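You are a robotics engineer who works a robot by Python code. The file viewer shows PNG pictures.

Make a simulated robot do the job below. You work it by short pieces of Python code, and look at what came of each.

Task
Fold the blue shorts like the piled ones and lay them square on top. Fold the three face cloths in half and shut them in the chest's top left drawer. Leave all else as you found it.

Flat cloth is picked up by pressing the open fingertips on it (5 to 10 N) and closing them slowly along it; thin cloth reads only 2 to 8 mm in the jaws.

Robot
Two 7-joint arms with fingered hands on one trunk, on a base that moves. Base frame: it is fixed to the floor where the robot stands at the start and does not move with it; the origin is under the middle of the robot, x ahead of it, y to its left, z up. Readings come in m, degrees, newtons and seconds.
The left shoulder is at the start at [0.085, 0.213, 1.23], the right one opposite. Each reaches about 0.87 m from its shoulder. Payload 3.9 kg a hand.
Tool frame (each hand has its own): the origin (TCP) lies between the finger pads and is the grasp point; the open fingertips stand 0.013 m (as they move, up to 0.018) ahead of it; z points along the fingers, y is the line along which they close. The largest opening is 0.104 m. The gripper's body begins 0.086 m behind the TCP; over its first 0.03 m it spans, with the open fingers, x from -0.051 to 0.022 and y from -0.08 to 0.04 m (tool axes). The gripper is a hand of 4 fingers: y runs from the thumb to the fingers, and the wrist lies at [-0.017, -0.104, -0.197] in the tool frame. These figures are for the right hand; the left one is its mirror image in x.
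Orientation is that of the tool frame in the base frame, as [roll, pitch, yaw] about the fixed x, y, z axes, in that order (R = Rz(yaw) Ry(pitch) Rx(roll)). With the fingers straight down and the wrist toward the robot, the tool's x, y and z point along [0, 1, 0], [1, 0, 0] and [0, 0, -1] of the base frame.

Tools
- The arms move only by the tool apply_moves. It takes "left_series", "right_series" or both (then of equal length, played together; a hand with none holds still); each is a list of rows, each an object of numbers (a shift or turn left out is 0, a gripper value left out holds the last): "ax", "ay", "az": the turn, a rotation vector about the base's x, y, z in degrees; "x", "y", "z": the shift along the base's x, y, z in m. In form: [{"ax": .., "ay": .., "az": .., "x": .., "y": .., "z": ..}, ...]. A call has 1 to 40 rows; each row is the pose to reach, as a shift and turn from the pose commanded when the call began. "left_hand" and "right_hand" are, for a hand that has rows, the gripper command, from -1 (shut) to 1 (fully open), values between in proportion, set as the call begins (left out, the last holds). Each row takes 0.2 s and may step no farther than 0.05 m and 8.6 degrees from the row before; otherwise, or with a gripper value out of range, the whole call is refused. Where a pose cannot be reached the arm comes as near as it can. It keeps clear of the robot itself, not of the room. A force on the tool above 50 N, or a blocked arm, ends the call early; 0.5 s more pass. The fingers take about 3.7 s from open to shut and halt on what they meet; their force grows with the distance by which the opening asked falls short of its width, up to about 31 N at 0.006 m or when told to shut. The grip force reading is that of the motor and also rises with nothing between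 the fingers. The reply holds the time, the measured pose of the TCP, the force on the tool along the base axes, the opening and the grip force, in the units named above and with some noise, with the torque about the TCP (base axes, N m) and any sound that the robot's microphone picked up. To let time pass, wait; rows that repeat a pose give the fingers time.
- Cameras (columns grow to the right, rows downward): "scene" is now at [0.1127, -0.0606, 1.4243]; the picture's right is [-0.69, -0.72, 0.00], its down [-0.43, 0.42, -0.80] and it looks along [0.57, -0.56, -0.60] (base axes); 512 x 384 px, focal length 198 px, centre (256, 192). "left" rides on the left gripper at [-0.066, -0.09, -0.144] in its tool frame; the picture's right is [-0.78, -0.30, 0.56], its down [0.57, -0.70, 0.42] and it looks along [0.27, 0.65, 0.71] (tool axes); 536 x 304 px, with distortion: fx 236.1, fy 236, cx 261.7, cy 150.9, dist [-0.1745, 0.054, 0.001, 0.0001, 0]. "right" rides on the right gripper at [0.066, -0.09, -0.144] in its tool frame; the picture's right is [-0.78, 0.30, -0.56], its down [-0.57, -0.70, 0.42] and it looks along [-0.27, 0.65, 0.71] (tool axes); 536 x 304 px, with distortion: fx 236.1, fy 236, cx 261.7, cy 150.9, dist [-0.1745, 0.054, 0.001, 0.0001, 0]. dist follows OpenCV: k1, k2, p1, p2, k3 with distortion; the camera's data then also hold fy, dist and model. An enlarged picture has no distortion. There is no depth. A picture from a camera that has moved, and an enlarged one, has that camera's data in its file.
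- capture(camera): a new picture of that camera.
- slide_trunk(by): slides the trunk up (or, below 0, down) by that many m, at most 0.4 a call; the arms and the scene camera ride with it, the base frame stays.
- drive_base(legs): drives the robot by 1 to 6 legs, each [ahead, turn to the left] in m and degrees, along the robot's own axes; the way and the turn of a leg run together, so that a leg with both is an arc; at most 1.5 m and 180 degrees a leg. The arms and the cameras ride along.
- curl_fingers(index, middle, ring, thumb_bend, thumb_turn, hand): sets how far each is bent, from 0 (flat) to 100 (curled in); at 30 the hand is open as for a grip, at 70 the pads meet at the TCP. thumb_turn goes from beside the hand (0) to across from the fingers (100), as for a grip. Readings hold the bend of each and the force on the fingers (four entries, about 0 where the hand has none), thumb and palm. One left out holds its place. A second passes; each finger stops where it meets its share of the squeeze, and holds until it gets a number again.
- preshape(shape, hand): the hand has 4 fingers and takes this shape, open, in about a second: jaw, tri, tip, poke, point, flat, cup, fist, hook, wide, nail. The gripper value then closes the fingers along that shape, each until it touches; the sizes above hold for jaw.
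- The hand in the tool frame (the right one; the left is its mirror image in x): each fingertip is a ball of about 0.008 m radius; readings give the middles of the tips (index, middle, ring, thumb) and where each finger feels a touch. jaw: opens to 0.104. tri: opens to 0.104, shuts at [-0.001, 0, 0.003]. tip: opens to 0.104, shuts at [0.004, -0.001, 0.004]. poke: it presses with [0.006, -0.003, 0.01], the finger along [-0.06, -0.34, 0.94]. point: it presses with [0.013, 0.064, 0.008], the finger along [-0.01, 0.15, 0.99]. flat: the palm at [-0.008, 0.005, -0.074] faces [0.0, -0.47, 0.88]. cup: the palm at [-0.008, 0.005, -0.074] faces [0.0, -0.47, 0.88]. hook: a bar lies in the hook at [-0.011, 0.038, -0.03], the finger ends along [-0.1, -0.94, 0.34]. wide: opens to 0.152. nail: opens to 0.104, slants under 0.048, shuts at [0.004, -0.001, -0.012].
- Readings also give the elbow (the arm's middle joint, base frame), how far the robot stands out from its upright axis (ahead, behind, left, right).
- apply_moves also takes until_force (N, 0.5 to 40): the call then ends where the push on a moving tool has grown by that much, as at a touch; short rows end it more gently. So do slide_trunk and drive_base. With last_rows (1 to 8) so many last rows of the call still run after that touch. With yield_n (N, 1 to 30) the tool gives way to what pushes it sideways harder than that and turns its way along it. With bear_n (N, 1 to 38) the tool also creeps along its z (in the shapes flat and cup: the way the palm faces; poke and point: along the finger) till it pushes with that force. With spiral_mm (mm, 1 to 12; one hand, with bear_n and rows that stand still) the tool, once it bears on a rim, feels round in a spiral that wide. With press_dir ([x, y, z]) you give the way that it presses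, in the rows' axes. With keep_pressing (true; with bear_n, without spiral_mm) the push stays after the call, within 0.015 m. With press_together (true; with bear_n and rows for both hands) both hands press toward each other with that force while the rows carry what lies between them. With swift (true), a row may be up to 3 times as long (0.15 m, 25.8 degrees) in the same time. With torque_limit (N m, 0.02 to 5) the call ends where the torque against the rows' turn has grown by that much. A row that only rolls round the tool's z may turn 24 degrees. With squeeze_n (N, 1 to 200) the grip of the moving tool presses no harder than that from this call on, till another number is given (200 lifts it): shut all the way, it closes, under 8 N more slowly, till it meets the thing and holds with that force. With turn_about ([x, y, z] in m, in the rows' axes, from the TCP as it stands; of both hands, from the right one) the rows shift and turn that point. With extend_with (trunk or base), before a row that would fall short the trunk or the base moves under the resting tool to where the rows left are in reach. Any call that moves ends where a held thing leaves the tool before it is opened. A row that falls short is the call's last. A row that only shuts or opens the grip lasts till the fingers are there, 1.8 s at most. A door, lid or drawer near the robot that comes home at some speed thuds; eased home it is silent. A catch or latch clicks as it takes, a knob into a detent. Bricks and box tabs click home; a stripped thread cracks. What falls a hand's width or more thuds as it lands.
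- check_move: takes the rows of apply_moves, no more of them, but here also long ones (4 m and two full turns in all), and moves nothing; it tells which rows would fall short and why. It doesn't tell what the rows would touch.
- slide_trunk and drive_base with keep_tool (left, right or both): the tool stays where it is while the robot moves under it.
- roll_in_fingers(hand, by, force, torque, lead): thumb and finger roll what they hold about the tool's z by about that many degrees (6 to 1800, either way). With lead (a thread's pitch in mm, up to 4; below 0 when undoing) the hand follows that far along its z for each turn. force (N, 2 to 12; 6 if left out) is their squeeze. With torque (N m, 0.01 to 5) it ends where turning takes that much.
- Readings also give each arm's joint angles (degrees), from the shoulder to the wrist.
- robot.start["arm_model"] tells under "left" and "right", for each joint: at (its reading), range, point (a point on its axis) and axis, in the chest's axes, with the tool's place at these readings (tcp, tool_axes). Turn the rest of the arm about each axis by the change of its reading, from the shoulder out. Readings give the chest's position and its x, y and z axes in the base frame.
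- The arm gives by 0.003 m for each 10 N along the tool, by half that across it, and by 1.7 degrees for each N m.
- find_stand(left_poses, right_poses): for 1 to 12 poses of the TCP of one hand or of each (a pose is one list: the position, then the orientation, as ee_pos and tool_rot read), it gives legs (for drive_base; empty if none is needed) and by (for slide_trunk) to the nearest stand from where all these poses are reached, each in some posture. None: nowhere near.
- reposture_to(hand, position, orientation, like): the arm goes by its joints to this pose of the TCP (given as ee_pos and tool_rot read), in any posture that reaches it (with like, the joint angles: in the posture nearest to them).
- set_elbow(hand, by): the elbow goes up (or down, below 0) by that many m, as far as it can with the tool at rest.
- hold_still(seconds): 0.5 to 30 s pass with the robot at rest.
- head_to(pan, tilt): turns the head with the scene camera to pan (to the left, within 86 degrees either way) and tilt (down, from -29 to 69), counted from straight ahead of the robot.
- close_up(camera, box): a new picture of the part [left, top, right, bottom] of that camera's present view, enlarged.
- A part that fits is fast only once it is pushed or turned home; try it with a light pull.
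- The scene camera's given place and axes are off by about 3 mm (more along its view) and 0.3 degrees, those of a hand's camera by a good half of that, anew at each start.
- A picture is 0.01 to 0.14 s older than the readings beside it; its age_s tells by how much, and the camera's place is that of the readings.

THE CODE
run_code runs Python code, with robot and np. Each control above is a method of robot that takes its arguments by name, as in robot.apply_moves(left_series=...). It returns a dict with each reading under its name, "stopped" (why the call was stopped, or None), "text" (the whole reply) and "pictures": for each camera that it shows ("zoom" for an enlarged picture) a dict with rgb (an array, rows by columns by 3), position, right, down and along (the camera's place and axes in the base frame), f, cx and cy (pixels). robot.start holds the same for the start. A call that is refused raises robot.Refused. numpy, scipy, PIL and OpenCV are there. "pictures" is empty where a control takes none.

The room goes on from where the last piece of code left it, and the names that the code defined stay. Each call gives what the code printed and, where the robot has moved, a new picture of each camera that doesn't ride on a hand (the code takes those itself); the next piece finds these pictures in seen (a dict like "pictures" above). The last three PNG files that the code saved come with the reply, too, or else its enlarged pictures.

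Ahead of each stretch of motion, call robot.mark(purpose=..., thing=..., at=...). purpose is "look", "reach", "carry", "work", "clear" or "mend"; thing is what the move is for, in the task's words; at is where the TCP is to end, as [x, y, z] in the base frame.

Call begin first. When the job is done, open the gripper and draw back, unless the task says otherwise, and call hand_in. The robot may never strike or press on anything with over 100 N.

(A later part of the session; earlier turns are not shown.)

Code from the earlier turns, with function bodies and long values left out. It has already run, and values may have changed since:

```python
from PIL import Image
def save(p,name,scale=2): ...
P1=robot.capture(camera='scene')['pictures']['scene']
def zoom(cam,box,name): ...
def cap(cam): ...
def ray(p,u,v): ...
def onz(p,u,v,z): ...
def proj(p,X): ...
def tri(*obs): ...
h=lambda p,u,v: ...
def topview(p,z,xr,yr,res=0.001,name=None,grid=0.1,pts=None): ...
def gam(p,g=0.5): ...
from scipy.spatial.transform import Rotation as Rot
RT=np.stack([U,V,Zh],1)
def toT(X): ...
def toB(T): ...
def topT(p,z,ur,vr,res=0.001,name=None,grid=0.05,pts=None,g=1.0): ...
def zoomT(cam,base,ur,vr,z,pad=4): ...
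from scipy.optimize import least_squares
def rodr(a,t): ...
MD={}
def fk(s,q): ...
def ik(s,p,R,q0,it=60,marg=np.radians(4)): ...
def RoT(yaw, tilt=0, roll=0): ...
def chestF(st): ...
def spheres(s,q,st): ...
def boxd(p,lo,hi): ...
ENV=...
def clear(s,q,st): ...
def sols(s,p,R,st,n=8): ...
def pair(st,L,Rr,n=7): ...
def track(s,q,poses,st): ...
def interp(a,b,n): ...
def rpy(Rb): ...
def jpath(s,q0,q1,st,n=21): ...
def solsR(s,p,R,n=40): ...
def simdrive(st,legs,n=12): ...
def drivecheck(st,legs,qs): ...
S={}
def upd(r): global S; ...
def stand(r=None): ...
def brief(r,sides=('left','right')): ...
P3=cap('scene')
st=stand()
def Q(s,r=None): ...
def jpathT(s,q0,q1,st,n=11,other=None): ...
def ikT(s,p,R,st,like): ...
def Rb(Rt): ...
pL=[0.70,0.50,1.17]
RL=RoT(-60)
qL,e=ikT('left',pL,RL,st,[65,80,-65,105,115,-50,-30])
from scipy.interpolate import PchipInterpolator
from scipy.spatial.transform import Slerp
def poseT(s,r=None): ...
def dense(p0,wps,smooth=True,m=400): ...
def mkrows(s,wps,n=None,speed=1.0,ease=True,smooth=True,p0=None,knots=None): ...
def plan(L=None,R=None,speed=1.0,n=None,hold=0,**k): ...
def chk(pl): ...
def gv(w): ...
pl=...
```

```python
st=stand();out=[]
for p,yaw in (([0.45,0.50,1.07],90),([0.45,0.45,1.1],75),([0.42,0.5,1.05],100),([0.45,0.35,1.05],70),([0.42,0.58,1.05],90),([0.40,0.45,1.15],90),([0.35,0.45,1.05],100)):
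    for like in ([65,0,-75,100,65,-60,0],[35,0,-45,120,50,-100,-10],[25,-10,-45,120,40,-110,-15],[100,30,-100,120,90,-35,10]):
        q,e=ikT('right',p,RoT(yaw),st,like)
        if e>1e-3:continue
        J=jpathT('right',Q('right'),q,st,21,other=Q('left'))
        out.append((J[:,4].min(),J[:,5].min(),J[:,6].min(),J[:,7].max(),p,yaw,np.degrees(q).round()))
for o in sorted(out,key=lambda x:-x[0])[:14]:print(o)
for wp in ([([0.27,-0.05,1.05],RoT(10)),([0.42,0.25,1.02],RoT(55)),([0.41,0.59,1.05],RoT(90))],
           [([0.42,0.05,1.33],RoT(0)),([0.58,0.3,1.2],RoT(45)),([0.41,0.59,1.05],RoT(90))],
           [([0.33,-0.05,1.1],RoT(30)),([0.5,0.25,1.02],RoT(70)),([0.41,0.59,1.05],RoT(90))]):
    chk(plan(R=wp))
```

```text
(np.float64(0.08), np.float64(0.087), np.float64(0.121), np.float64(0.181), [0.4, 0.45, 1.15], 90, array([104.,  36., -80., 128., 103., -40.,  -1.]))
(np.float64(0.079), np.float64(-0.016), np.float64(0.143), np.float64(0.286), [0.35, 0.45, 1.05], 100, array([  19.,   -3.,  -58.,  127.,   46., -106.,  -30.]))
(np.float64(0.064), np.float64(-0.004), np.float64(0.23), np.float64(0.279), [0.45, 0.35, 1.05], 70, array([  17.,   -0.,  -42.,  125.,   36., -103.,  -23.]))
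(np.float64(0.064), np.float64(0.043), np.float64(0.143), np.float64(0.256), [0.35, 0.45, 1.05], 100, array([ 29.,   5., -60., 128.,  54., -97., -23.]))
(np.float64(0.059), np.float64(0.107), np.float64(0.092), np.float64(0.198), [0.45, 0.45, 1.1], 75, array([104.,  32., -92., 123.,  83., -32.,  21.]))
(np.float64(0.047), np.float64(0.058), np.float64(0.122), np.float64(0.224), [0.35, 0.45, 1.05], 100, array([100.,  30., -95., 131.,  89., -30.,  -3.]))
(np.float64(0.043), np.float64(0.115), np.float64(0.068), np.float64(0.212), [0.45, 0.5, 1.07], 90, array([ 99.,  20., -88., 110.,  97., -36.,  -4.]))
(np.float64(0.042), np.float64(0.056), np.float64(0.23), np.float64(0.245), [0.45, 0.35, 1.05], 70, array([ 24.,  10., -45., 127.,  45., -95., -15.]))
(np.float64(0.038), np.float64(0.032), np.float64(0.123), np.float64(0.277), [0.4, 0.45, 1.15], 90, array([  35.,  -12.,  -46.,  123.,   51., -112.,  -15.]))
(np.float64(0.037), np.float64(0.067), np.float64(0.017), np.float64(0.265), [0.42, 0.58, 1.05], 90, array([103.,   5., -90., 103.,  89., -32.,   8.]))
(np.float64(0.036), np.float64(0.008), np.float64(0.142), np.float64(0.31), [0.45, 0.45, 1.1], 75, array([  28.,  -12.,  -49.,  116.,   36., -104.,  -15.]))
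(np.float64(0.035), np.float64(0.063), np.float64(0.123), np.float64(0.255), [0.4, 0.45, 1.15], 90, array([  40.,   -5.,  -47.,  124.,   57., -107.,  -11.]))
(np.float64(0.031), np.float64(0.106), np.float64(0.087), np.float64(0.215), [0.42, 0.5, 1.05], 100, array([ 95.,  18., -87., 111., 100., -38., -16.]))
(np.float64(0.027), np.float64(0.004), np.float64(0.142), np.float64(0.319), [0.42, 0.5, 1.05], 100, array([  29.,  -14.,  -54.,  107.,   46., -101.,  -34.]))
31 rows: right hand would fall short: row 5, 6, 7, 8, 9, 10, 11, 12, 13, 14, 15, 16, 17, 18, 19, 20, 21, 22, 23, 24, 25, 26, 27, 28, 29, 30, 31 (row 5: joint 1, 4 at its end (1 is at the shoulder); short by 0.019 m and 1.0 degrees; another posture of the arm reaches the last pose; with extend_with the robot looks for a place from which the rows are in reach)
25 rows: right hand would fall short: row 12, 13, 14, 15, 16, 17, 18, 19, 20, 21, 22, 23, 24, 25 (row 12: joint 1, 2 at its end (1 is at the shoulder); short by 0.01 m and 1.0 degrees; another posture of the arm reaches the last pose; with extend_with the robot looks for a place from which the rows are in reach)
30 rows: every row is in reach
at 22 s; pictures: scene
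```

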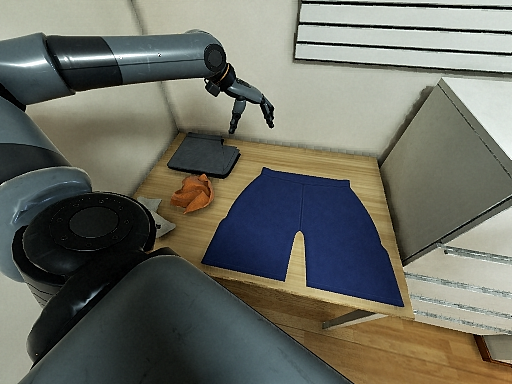

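```python
pl=plan(L=[([0.82,0.47,1.02],RoT(-90))],R=[([0.33,-0.05,1.1],RoT(30)),([0.48,0.25,1.02],RoT(70)),([0.408,0.593,1.0],RoT(90))])
if chk(pl):
    robot.mark(purpose="reach",thing="the blue shorts' left waist and hem corners",at=toB([0.408,0.593,0.86]).tolist())
    upd(robot.apply_moves(**pl,left_hand=gv(0.052),right_hand=gv(0.052)));brief(S)
    print(S['left_fingertips'],S['right_fingertips'])
```

```text
30 rows: every row is in reach
t 28.6 stopped None stand [  0.079   0.385 -21.453   0.109]
left T [0.8199 0.4699 1.0202] rot [-179.8, 0.1, -14.6] F [0.2, 0.0, -0.1] open 0.0518 grip 0.1 q [61.6, 61.8, -59.3, 59.3, 118.8, -68.7, -67.8] elb [0.51 0.67 1.28]
right T [0.408  0.593  0.9993] rot [-179.9, 0.2, 165.5] F [-0.1, -0.2, -0.1] open 0.0522 grip 0.0 q [63.0, -4.2, -79.0, 98.3, 60.2, -60.0, -0.9] elb [0.33 0.15 1.17]
["left joints allow a turn about the tool's z of: [20.0, -200.0]", "right joints allow a turn about the tool's z of: [50.0, -40.0]"]
[[-0.0099, 0.0335, 0.0032], [0.0113, 0.034, 0.005], [0.0316, 0.0345, 0.0003], [0.0002, -0.0351, 0.0023]] [[0.0096, 0.0346, 0.0044], [-0.0108, 0.0342, 0.0039], [-0.0319, 0.0337, -0.0002], [0.0, -0.0351, 0.003]]
at 29 s; pictures: scene
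```

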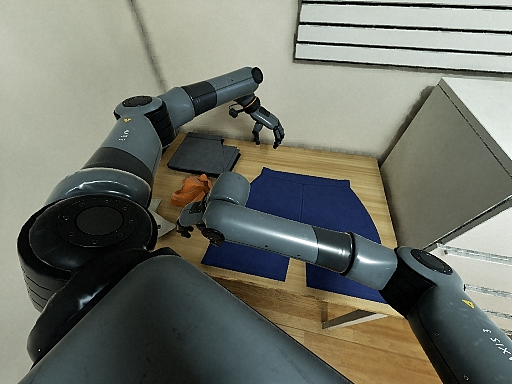

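```python
upd(robot.slide_trunk(by=-0.10));brief(S)
L1=cap('left');R1=cap('right');save(L1,'l.png');save(R1,'r.png')
zt=0.86
pl=plan(L=[([0.82,0.45,zt],RoT(-90)),([0.82,0.39,zt+0.09],RoT(-90)),([0.82,0.28,zt+0.125],RoT(-85)),([0.82,0.18,zt+0.07],RoT(-80,5)),([0.82,0.135,zt+0.02],RoT(-80,10))],
        R=[([0.408,0.57,zt],RoT(90)),([0.408,0.47,zt+0.13],RoT(90)),([0.408,0.28,zt+0.19],RoT(85)),([0.408,0.10,zt+0.10],RoT(80)),([0.408,0.02,zt+0.02],RoT(80))])
chk(pl)
```

```text
t 30.4 stopped None stand [  0.078   0.385 -21.458   0.008]
left T [0.8196 0.4702 0.9215] rot [-179.7, 0.0, -14.5] F [-0.3, -0.3, -0.1] open 0.0518 grip 0.0 q [62.6, 62.3, -61.2, 59.4, 120.3, -68.2, -68.2] elb [0.51 0.67 1.19]
right T [0.4081 0.5932 0.9006] rot [-180.0, 0.2, 165.5] F [-0.2, 0.1, 0.1] open 0.0522 grip 0.0 q [63.2, -4.1, -78.9, 98.4, 60.3, -59.9, -0.8] elb [0.33 0.15 1.07]
20 rows: left hand would fall short: row 18, 19, 20 (row 18: the arm is stretched; short by 0.008 m and 1.0 degrees; the last pose is in reach with the trunk moved by -0.1 m; with extend_with the robot looks for a place from which the rows are in reach)
at 30 s; pictures: scene, l.png, r.png
```

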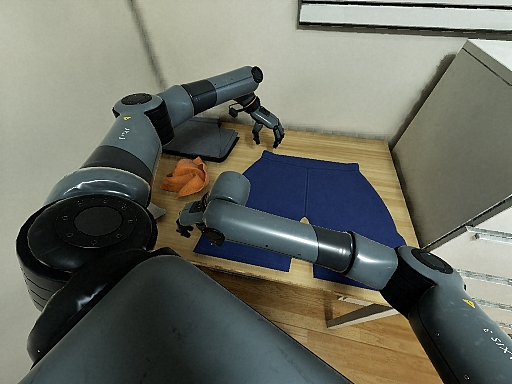

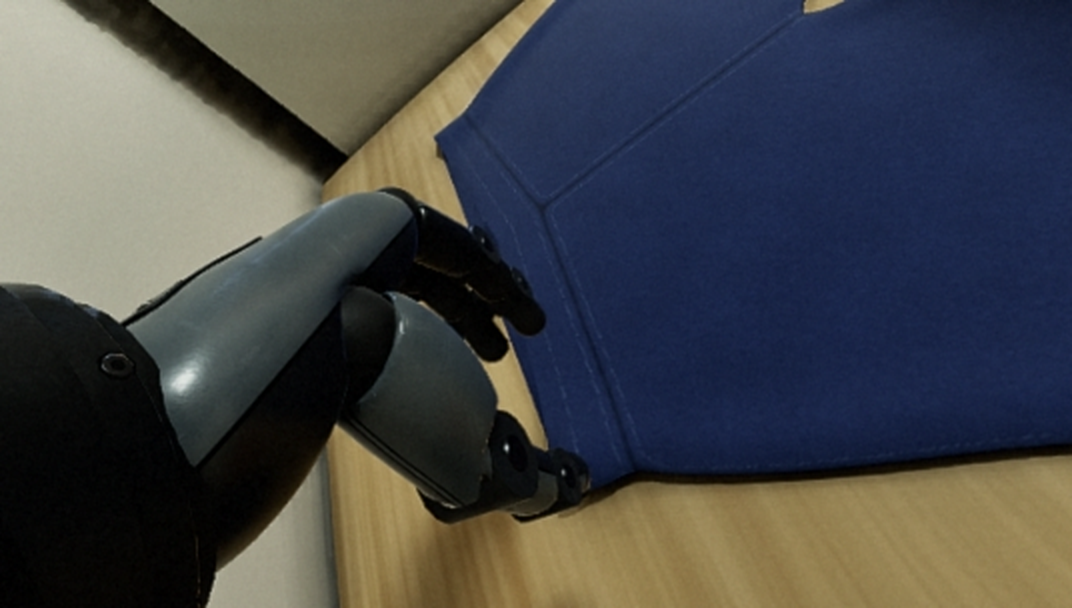

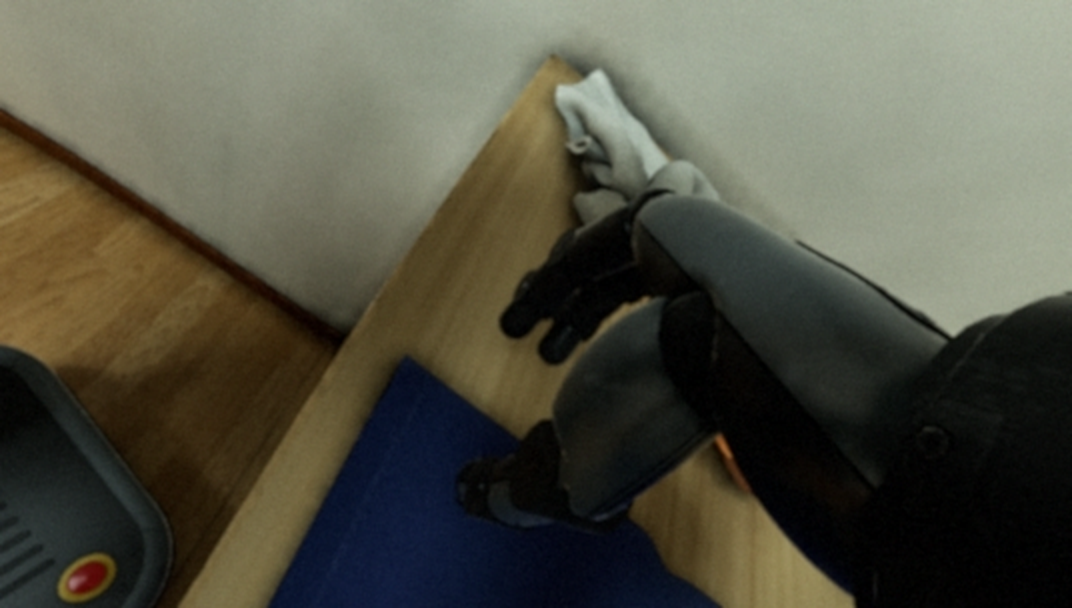

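```python
X,e=tri(h(R1,407,356),h(P3,402,525),h(P1,292,425));print('hem corner',toT(X),e, toT(onz(*h(R1,407,356),0.847)))
X,e=tri(h(L1,543,207),h(P3,607,367),h(P1,533,341));print('waist seam',toT(X),e)
X,e=tri(h(L1,804,12),h(P3,600,461));print('crotch',toT(X),e)
print('band end',toT(onz(*h(L1,636,474),0.85)),toT(onz(*h(L1,590,490),0.852)),'wr',toT(onz(*h(L1,435,137),0.855)))
topT(L1,0.85,(0.6,1.0),(0.05,0.6),0.0007,'t1.png')
for yaw,tilt,uu in ((-70,15,0.815),(-65,15,0.815),(-70,25,0.815),(-75,30,0.815)):
    pl=plan(L=[([uu,0.45,zt],RoT(-90)),([uu,0.39,zt+0.09],RoT(-87)),([uu,0.28,zt+0.125],RoT(-78,tilt*0.4)),([uu,0.18,zt+0.07],RoT(yaw,tilt*0.8)),([uu,0.125,zt+0.015],RoT(yaw,tilt))])
    chk(pl)
```

```text
hem corner [0.377  0.608  0.8465] [0.0059, 0.0038, 0.003] [0.3723 0.6114 0.847 ]
waist seam [0.7948 0.2946 0.8439] [0.0015, 0.0059, 0.0044]
crotch [0.5684 0.2919 0.839 ] [0.0019, 0.0019]
band end [0.8164 0.4939 0.85  ] [0.84   0.4903 0.852 ] wr [0.85   0.1192 0.855 ]
13 rows: every row is in reach
13 rows: every row is in reach
13 rows: left hand would fall short: row 13 (row 13: the arm would meet the other arm; short by 0.012 m and 1.0 degrees; the last pose is in reach with the trunk moved by -0.15 m; with extend_with the robot looks for a place from which the rows are in reach)
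13 rows: left hand would fall short: row 12, 13 (row 12: the arm would meet the other arm; short by 0.01 m and 1.0 degrees; the last pose is in reach with the trunk moved by -0.05 m; with extend_with the robot looks for a place from which the rows are in reach)
at 30 s; pictures: scene, t1.png
```

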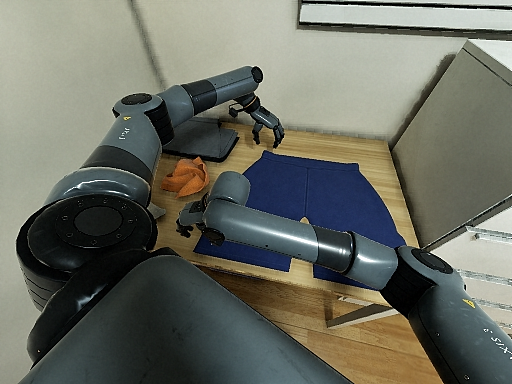

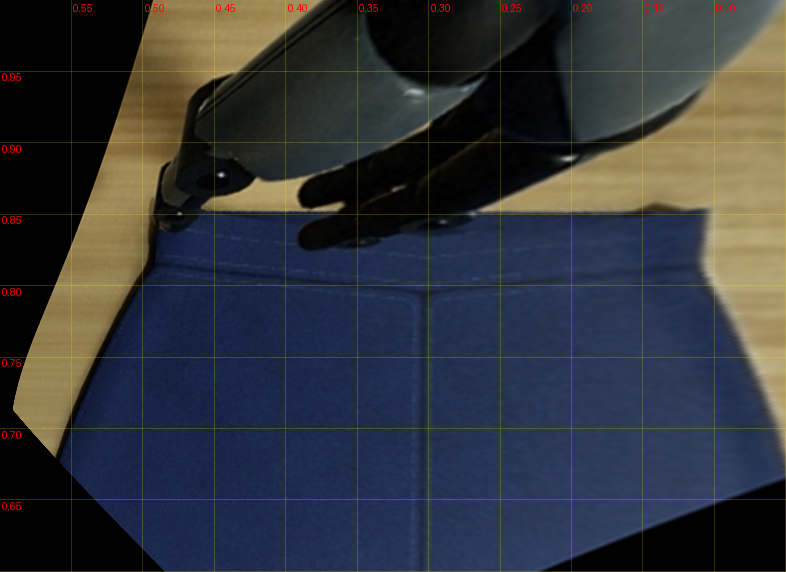

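```python
pl=plan(L=[([0.817,0.474,0.866],RoT(-90))],R=[([0.405,0.594,0.866],RoT(90))],n=4)
upd(robot.apply_moves(**pl))
z5=[dict(x=0,y=0,z=0)]
upd(robot.apply_moves(left_series=z5*6,right_series=z5*6,bear_n=6));brief(S)
print(S['left_finger forces'],S['right_finger forces'],S['left_fingertips'],S['right_fingertips'])
L1=cap('left');R1=cap('right');save(L1,'l.png');save(R1,'r.png')
```

```text
t 33.4 stopped None stand [  0.078   0.385 -21.453   0.009]
left T [0.817  0.474  0.8518] rot [-179.9, 0.0, -14.5] F [0.2, 0.3, 3.5] open 0.0518 grip 0.0 q [58.1, 55.9, -60.8, 51.6, 119.6, -65.3, -74.9] elb [0.51 0.65 1.15]
right T [0.4047 0.5943 0.8534] rot [-179.9, 0.2, 165.5] F [-0.1, 0.1, 6.1] open 0.0522 grip 0.0 q [66.9, -3.8, -87.2, 94.7, 61.5, -49.6, 1.3] elb [0.34 0.15 1.08]
["left joints allow a turn about the tool's z of: [10.0, -40.0]", "right joints allow a turn about the tool's z of: [60.0, -40.0]"]
[0.1, 0.1, 0.1, 0.1, 0.0, 0.1] [0.1, 0.0, 0.0, 0.0, 0.1, 0.1] [[-0.0098, 0.0338, 0.0044], [0.0104, 0.034, 0.0025], [0.0316, 0.0345, 0.0003], [0.0002, -0.0351, 0.0023]] [[0.0096, 0.0346, 0.0044], [-0.0108, 0.0342, 0.0039], [-0.0319, 0.0337, -0.0002], [0.0, -0.0351, 0.003]]
at 33 s; pictures: scene, l.png, r.png
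```

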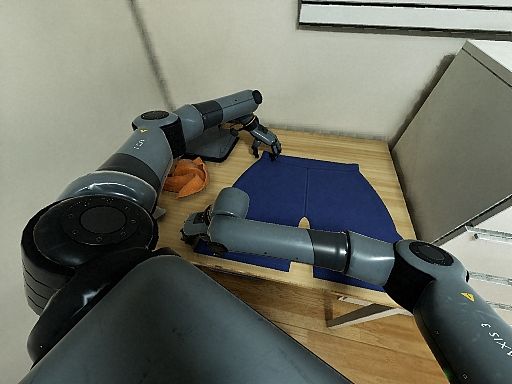

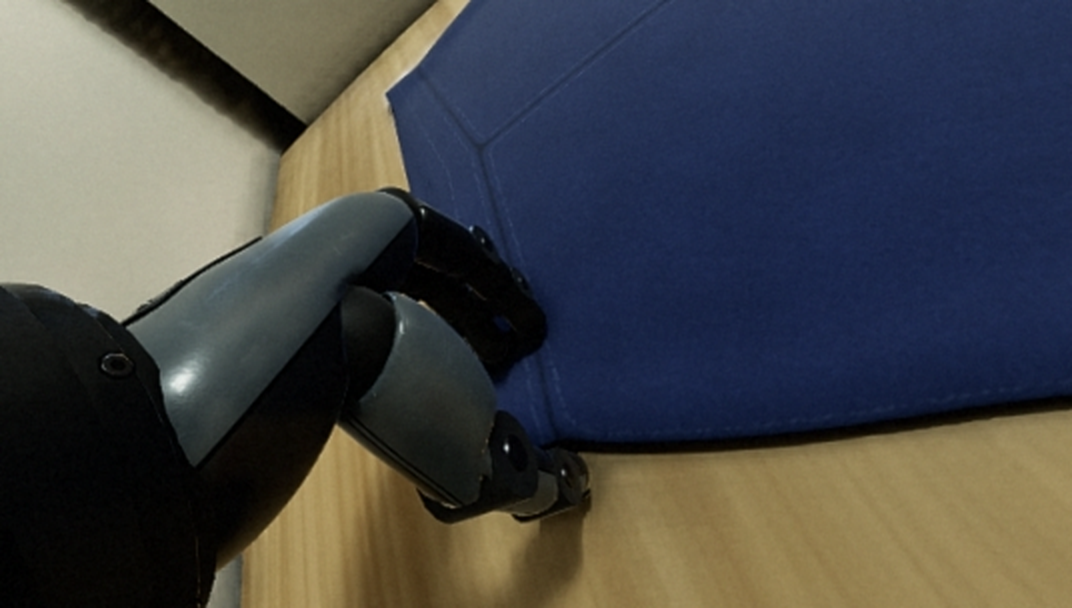

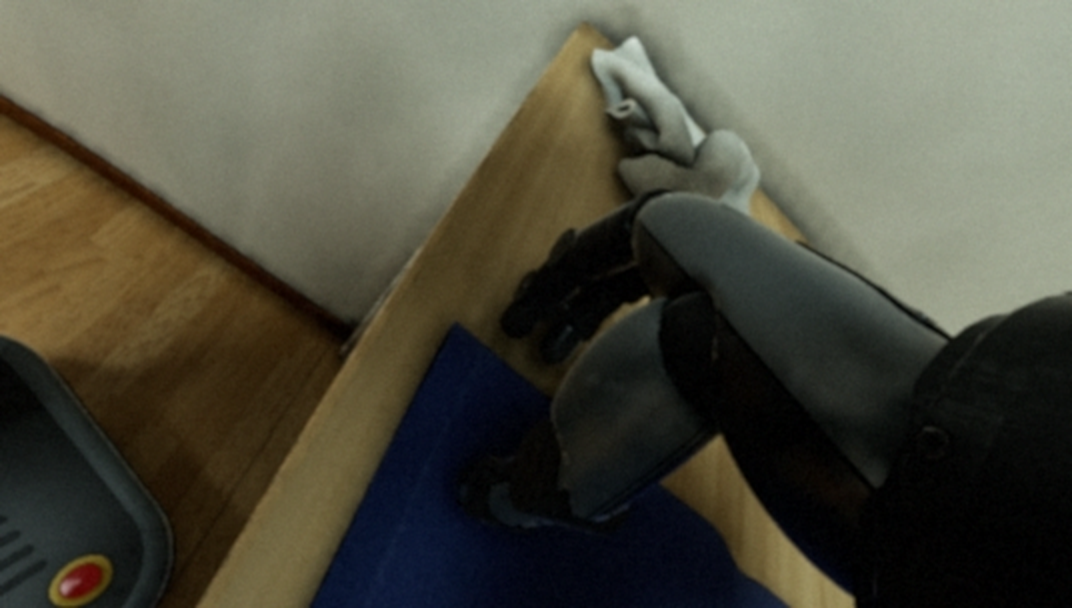

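```python
def shiftrows(dT,n,hold=0):
    d=RT@np.array(dT,float)
    rr=[dict(x=float(d[0]*t),y=float(d[1]*t),z=float(d[2]*t)) for t in np.linspace(0,1,n+1)[1:]]
    return rr+[rr[-1]]*hold
robot.mark(purpose="work",thing="the blue shorts: pinch the left edge",at=toB([0.405,0.578,0.853]).tolist())
upd(robot.apply_moves(left_series=shiftrows([0,-0.016,0],9,4),right_series=shiftrows([0,-0.016,0],9,4),bear_n=6,left_hand=-1,right_hand=-1));brief(S)
print(S['left_finger forces'],S['right_finger forces'],S['left_fingertips'],S['right_fingertips'])
L1=cap('left');R1=cap('right');save(L1,'l.png');save(R1,'r.png')
```

```text
t 36.5 stopped None stand [  0.077   0.384 -21.445   0.009]
left T [0.8162 0.4566 0.853 ] rot [179.9, -0.1, -14.5] F [-1.4, -0.4, 7.3] open 0.001 grip 30.7 q [58.6, 54.8, -60.8, 52.3, 118.7, -64.3, -73.1] elb [0.51 0.65 1.15]
right T [0.4043 0.5775 0.8542] rot [179.8, 0.4, 165.5] F [0.8, -1.0, 5.2] open 0.0 grip 30.7 q [66.3, -0.3, -87.2, 98.1, 61.1, -49.6, 1.1] elb [0.34 0.13 1.08]
["left joints allow a turn about the tool's z of: [10.0, -40.0]", "right joints allow a turn about the tool's z of: [60.0, -40.0]"]
[0.0, 0.0, 0.0, 0.0, 0.0, 0.1] [0.0, 0.1, 0.1, 0.0, 0.1, 0.0] [[-0.0075, 0.0081, 0.0043], [0.0109, 0.0098, 0.004], [0.0304, 0.0034, -0.0004], [0.0002, -0.0079, 0.0011]] [[0.0078, 0.0025, 0.0043], [-0.0103, 0.0044, 0.0037], [-0.0294, 0.0003, 0.0002], [-0.0016, -0.0125, 0.0026]]
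at 36 s; pictures: scene, l.png, r.png
```

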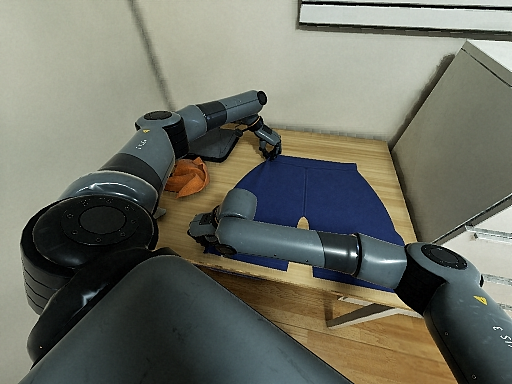

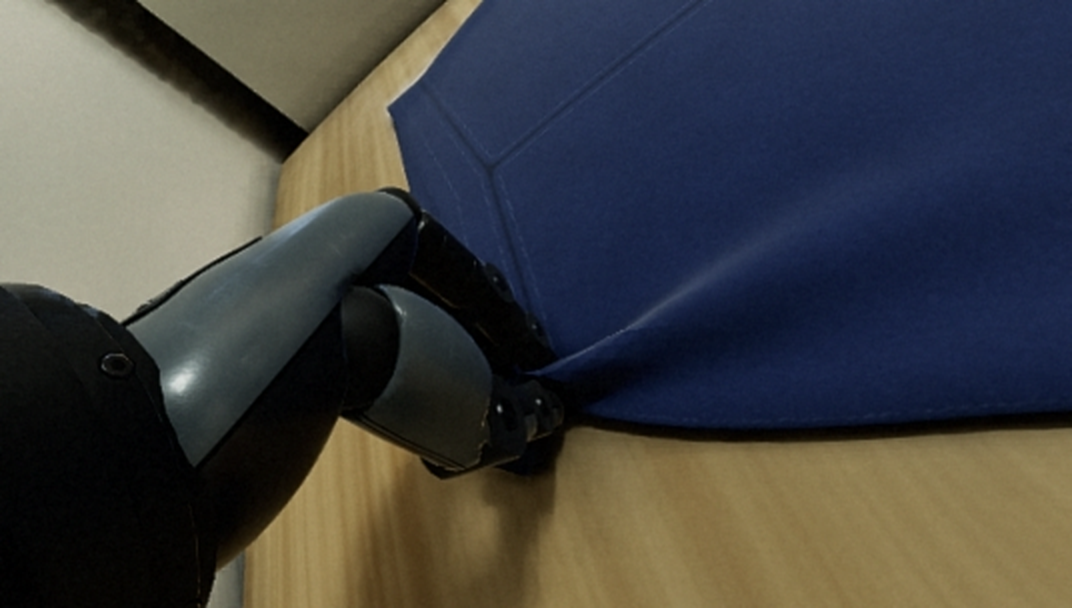

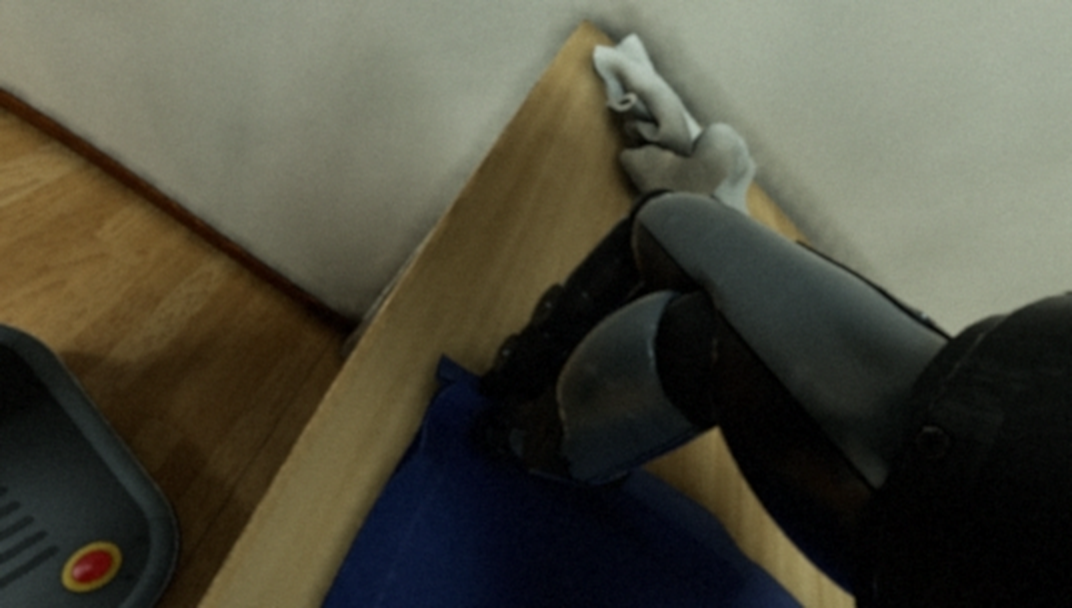

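```python
def arc(u,vc,r,z0,k,th,yaw,tilt=lambda t:0):
    return [([u,vc+r*np.cos(np.radians(t)),z0+k*r*np.sin(np.radians(t))],RoT(yaw(t),tilt(t))) for t in th]
yL=lambda t:-90+20*t/180;tL=lambda t:15*t/180;yR=lambda t:90-12*t/180;tR=lambda t:10*t/180
aL=lambda th:arc(0.816,0.293,0.158,0.856,0.72,th,yL,tL)
aR=lambda th:arc(0.405,0.293,0.278,0.856,0.68,th,yR,tR)
th=[12,30,50,70,90]
pl=plan(L=aL(th),R=aR(th),n=14,knots=np.array(th)/90)
if chk(pl):
    robot.mark(purpose="work",thing="the blue shorts: fold leg onto leg",at=toB([0.405,0.02,0.87]).tolist())
    upd(robot.apply_moves(**pl));brief(S)
    L1=cap('left');R1=cap('right');save(L1,'l.png');save(R1,'r.png');save(cap('scene'),'a.png')
```

```text
14 rows: every row is in reach
t 39.9 stopped None stand [  0.079   0.385 -21.458   0.01 ]
left T [0.8164 0.294  0.9657] rot [172.5, 0.2, -4.3] F [-0.4, 0.2, -0.6] open 0.0003 grip 31.1 q [69.5, 53.5, -64.2, 67.7, 113.0, -51.2, -41.7] elb [0.52 0.62 1.19]
right T [0.4059 0.2935 1.0415] rot [175.6, -0.3, 159.9] F [0.2, -0.2, -0.5] open 0.0 grip 30.9 q [56.2, 55.0, -46.7, 139.1, 98.4, -65.7, -16.4] elb [ 0.21 -0.1   1.15]
["left joints allow a turn about the tool's z of: [20.0, -160.0]", "right joints allow a turn about the tool's z of: [10.0, -180.0]"]
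at 41 s; pictures: scene, l.png, r.png, a.png
```

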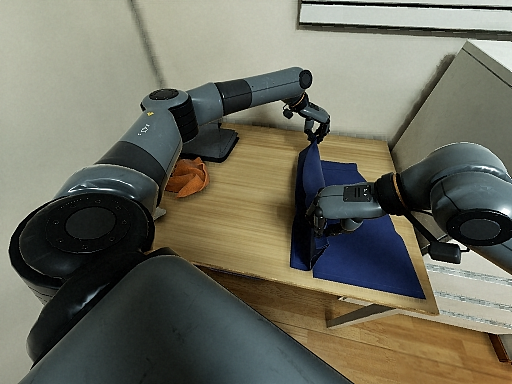

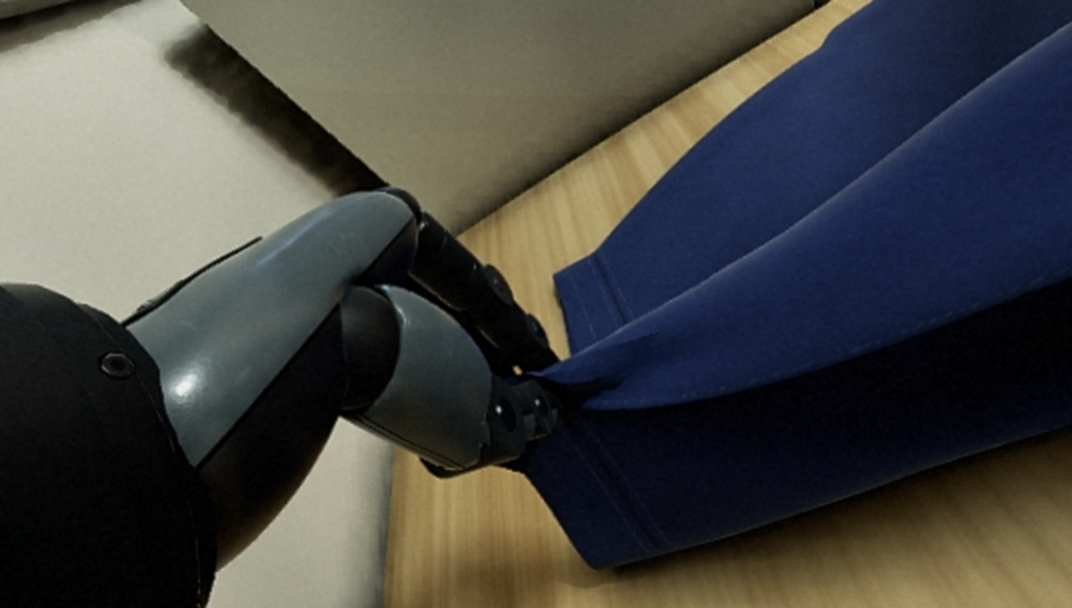

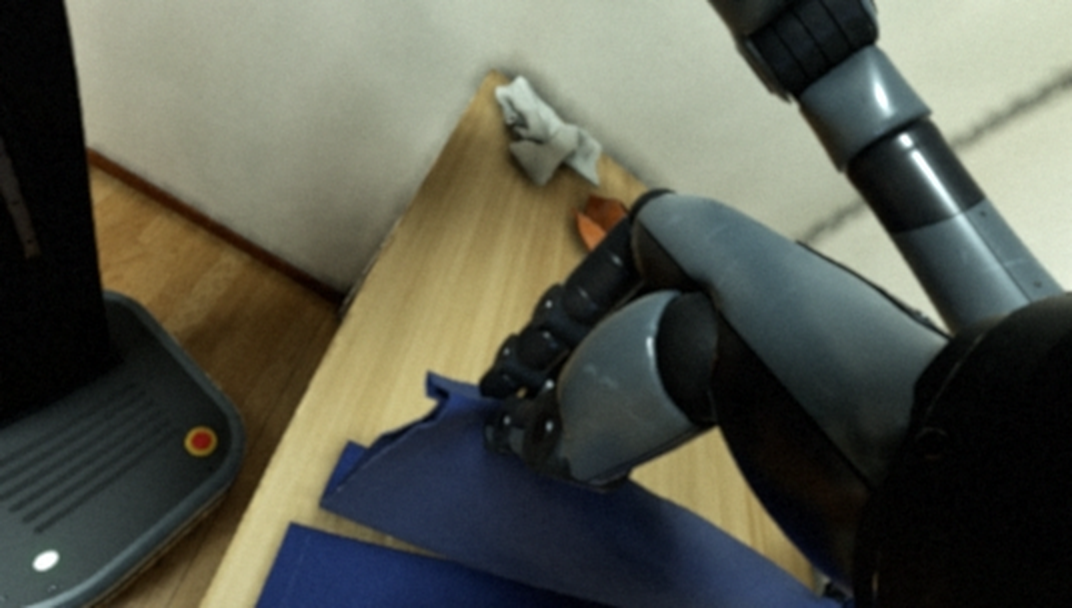

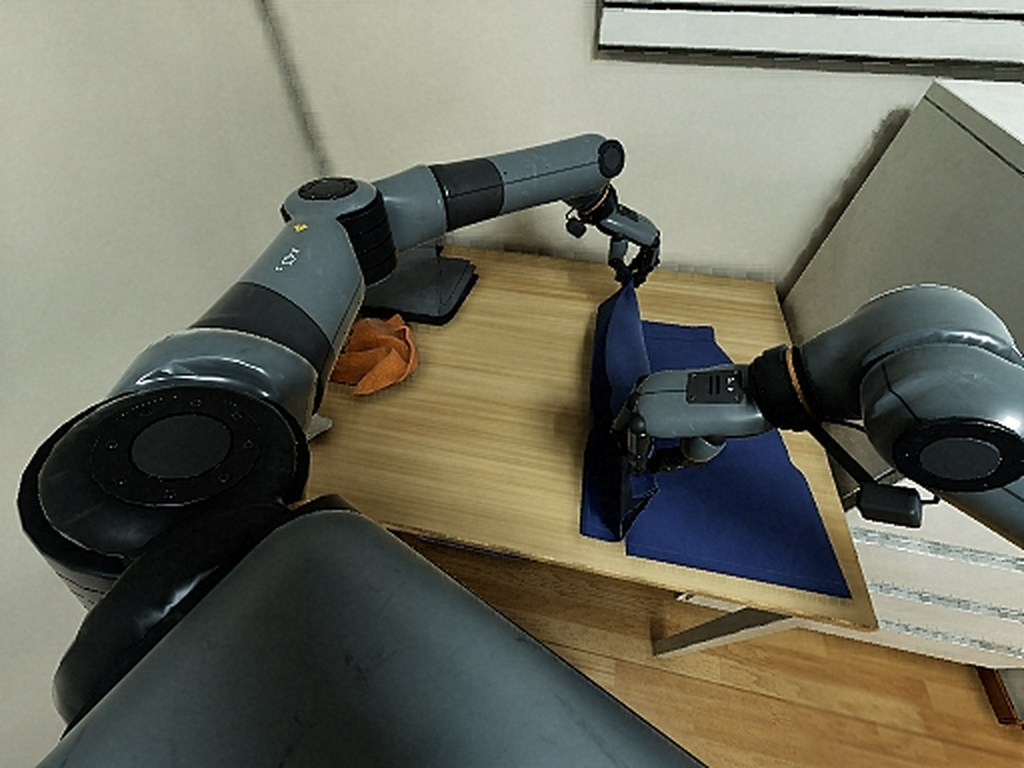

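```python
th=[110,130,150,165,174]
L=aL(th);R=aR(th)
L[-1]=([0.816,0.133,0.872],L[-1][1]);R[-1]=([0.405,0.010,0.872],R[-1][1])
pl=plan(L=L,R=R,n=14,knots=(np.array(th)-90)/84)
if chk(pl):
    upd(robot.apply_moves(**pl));brief(S)
    L1=cap('left');R1=cap('right');save(L1,'l.png');save(R1,'r.png');P4=cap('scene');topT(P4,0.845,(0.3,1.0),(-0.1,0.5),0.0008,'t.png',g=0.7)
```

```text
14 rows: every row is in reach
t 44.4 stopped None stand [  0.079   0.385 -21.453   0.01 ]
left T [0.8149 0.1327 0.8713] rot [165.6, -0.3, 4.9] F [-3.0, -0.3, 0.1] open 0.0003 grip 30.4 q [69.6, 23.3, -66.1, 41.1, 104.3, -32.9, -37.5] elb [0.51 0.48 1.13]
right T [0.4051 0.0099 0.8722] rot [170.1, -0.3, 154.2] F [4.2, 0.3, 0.0] open 0.0 grip 31.2 q [22.3, 74.0, -33.2, 109.7, 118.9, -68.8, -77.0] elb [ 0.05 -0.13  1.13]
["left joints allow a turn about the tool's z of: [0.0, 0.0]", "right joints allow a turn about the tool's z of: [50.0, -130.0]"]
at 44 s; pictures: scene, l.png, r.png, t.png
```

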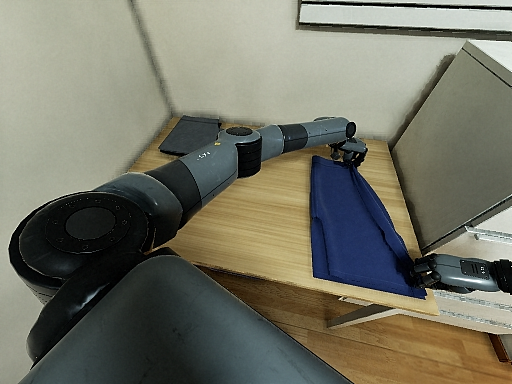

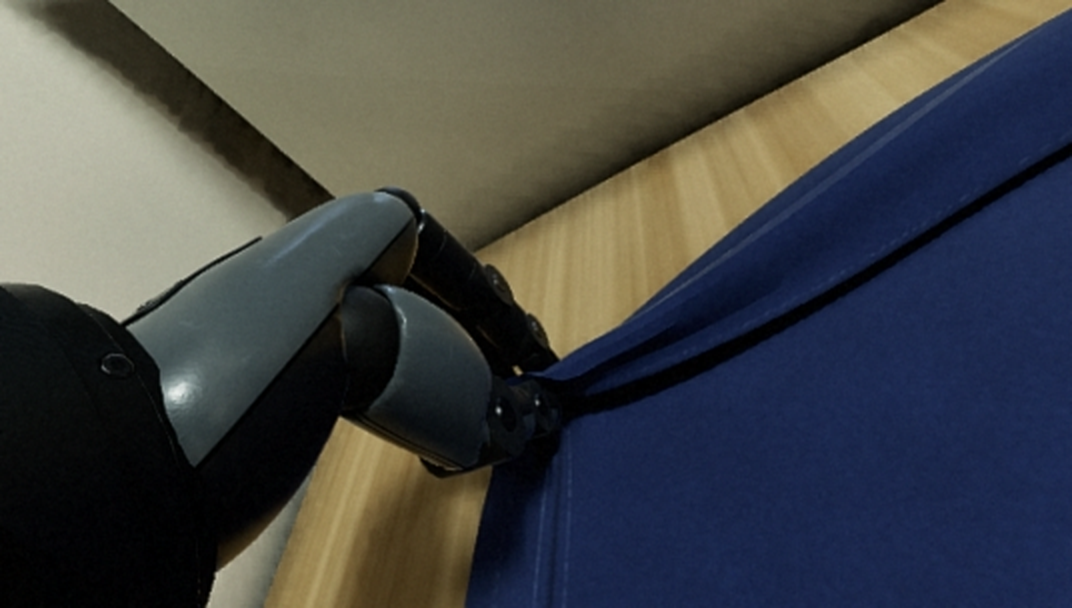

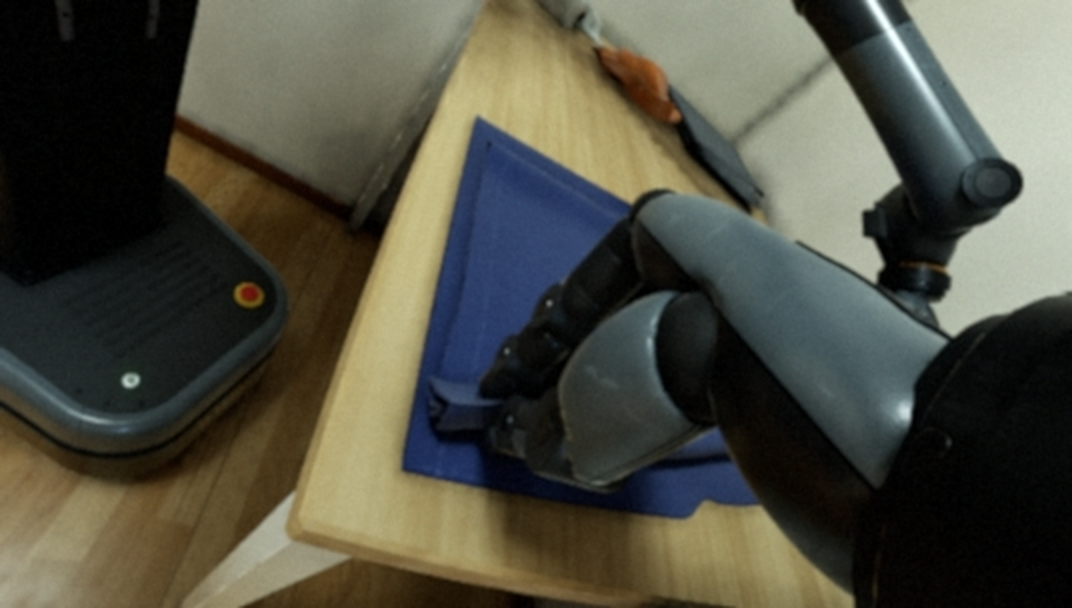

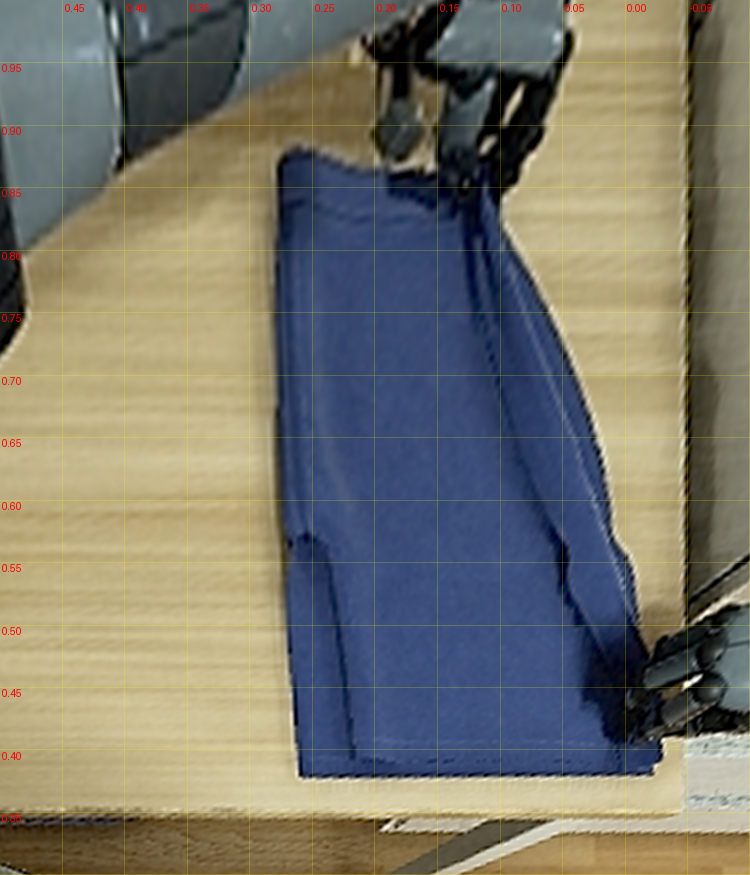

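```python
def pt(u,v,z,yaw,tilt=0,roll=0):return ([u,v,z],RoT(yaw,tilt,roll))
L=[pt(.808,.19,.93,-75,10),pt(.806,.25,.968,-80,6),pt(.806,.295,.975,-82,4)]
R=[pt(.400,.09,.98,82,6),pt(.400,.20,1.065,88,6),pt(.400,.30,1.085,92,6)]
pl=plan(L=L,R=R,n=12,knots=[0.35,0.7,1])
if chk(pl):
    robot.mark(purpose="mend",thing="the blue shorts: lay the top leg square on the lower one",at=toB([0.40,0.05,0.87]).tolist())
    upd(robot.apply_moves(**pl));brief(S)
    L=[pt(.806,.24,.955,-82,4),pt(.806,.195,.915,-80,7),pt(.806,.168,.876,-78,10)]
    R=[pt(.398,.20,1.03,88,6),pt(.398,.105,.95,86,6),pt(.398,.052,.874,85,6)]
    pl=plan(L=L,R=R,n=15,knots=[0.33,0.68,1])
    if chk(pl):
        upd(robot.apply_moves(**pl));brief(S)
    L1=cap('left');R1=cap('right');save(L1,'l.png');save(R1,'r.png');P4=cap('scene');topT(P4,0.845,(0.3,1.0),(-0.1,0.5),0.0008,'t.png',g=0.7)
```

```text
12 rows: every row is in reach
t 47.4 stopped None stand [  0.078   0.384 -21.458   0.009]
left T [0.8067 0.2952 0.9765] rot [175.9, 0.1, -6.4] F [-0.4, -0.1, -0.1] open 0.0003 grip 31.3 q [71.1, 54.0, -64.6, 69.3, 111.1, -55.0, -39.9] elb [0.52 0.62 1.2 ]
right T [0.3992 0.2995 1.0848] rot [174.0, -0.1, 167.3] F [0.3, -0.6, -0.6] open 0.0 grip 31.4 q [61.3, 53.5, -42.0, 136.2, 109.9, -69.6, -21.9] elb [ 0.22 -0.1   1.17]
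["left joints allow a turn about the tool's z of: [30.0, -160.0]", "right joints allow a turn about the tool's z of: [20.0, -170.0]"]
15 rows: every row is in reach
t 51.2 stopped None stand [  0.079   0.385 -21.458   0.01 ]
left T [0.8065 0.1683 0.8745] rot [170.1, -0.1, -2.6] F [-1.1, -0.4, 0.4] open 0.0003 grip 30.7 q [69.2, 27.2, -63.7, 43.5, 106.6, -42.8, -45.1] elb [0.52 0.5  1.14]
right T [0.3984 0.0525 0.8743] rot [174.1, 0.2, 160.6] F [1.7, -0.2, 0.3] open 0.0 grip 31.2 q [26.7, 74.0, -39.0, 117.5, 113.4, -67.3, -72.6] elb [ 0.07 -0.13  1.14]
["left joints allow a turn about the tool's z of: [0.0, -10.0]", "right joints allow a turn about the tool's z of: [50.0, -140.0]"]
at 51 s; pictures: scene, l.png, r.png, t.png
```

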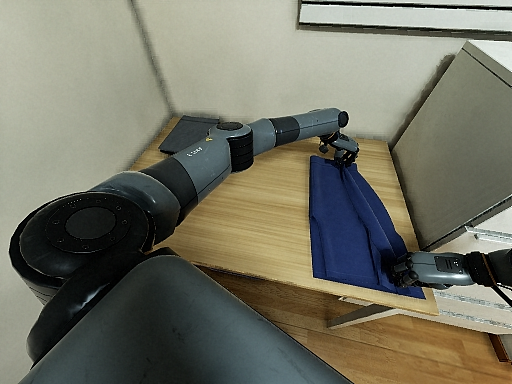

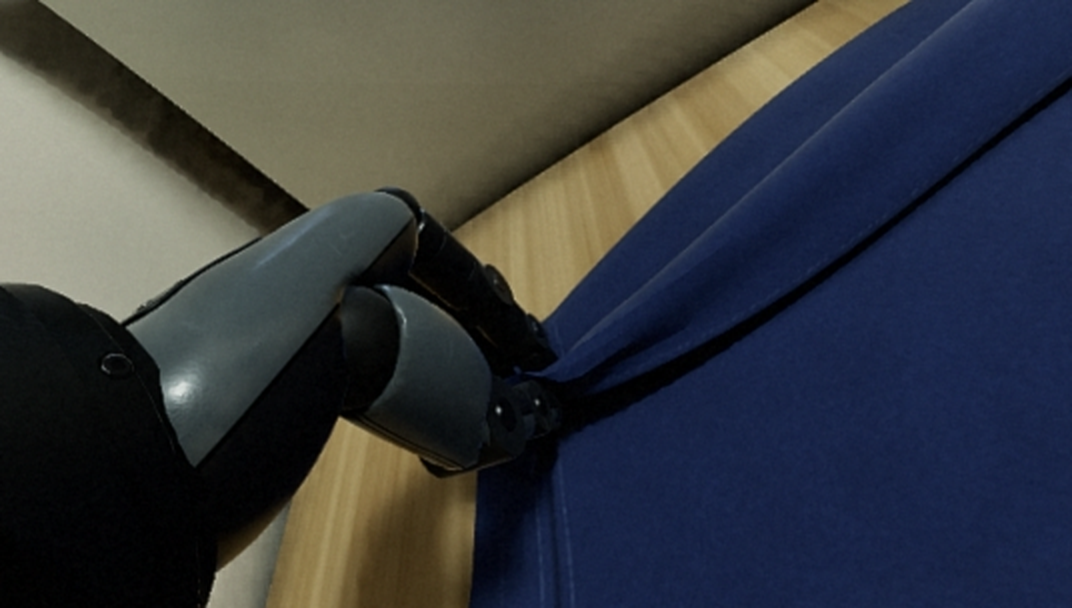

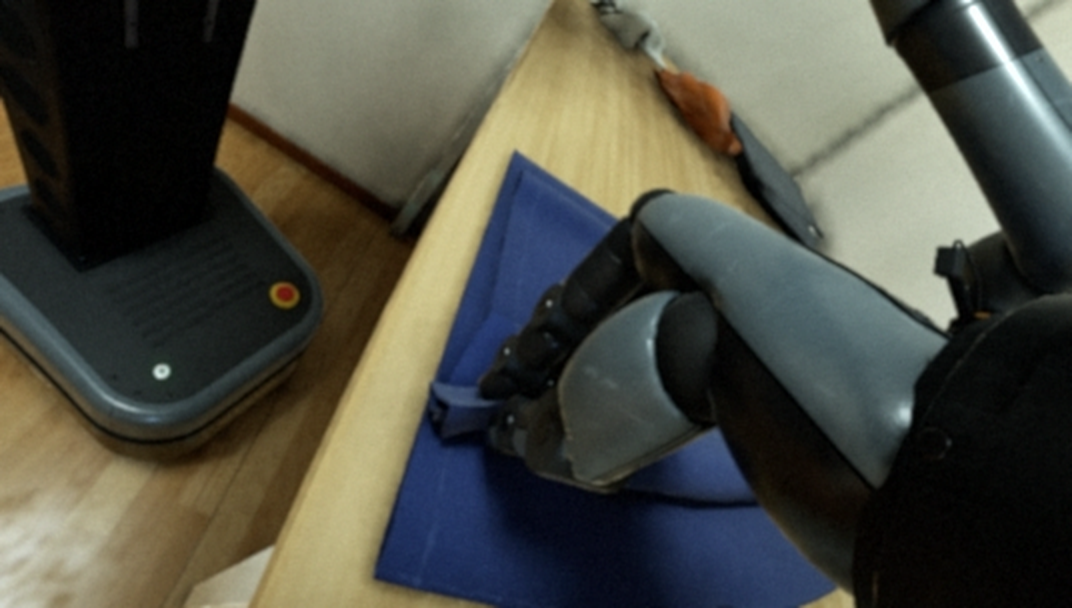

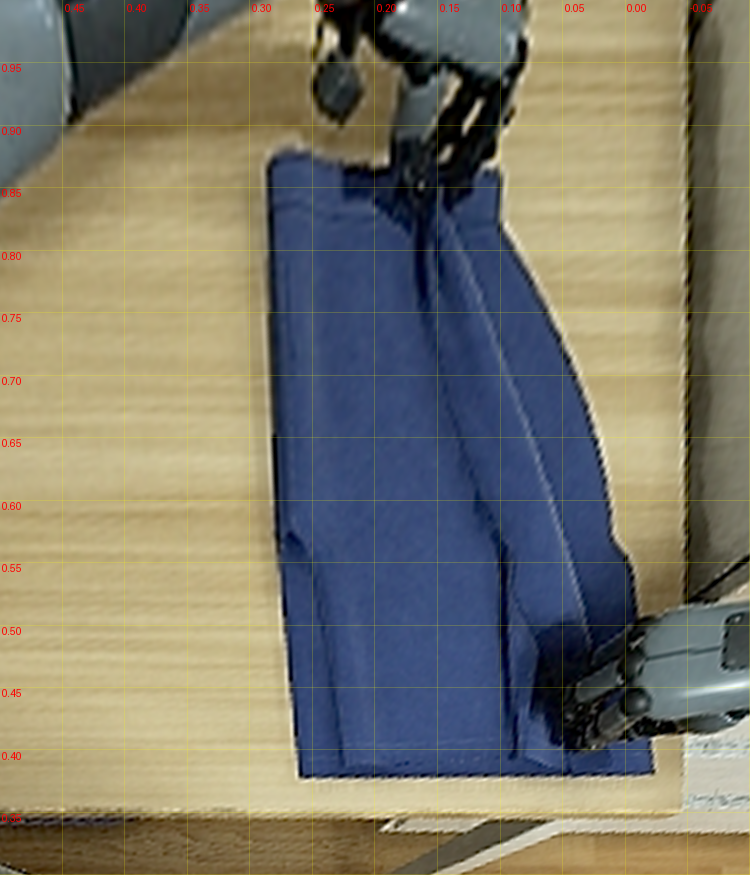

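```python
Za=zoomT('scene',P4,(0.35,0.62),(-0.04,0.32),0.845);Image.fromarray(gam(Za,0.6)).resize((1024,768),Image.LANCZOS).save('z1.png')
Zb=zoomT('scene',P4,(0.6,0.9),(0.0,0.32),0.845);Image.fromarray(gam(Zb,0.6)).resize((1024,768),Image.LANCZOS).save('z2.png')
Zc=robot.close_up(camera='right',box=[170,60,330,240])['pictures']['zoom'];Image.fromarray(gam(Zc,0.6)).resize((1072,608),Image.LANCZOS).save('z3.png')
```

```text
at 51 s; pictures: z1.png, z2.png, z3.png
```

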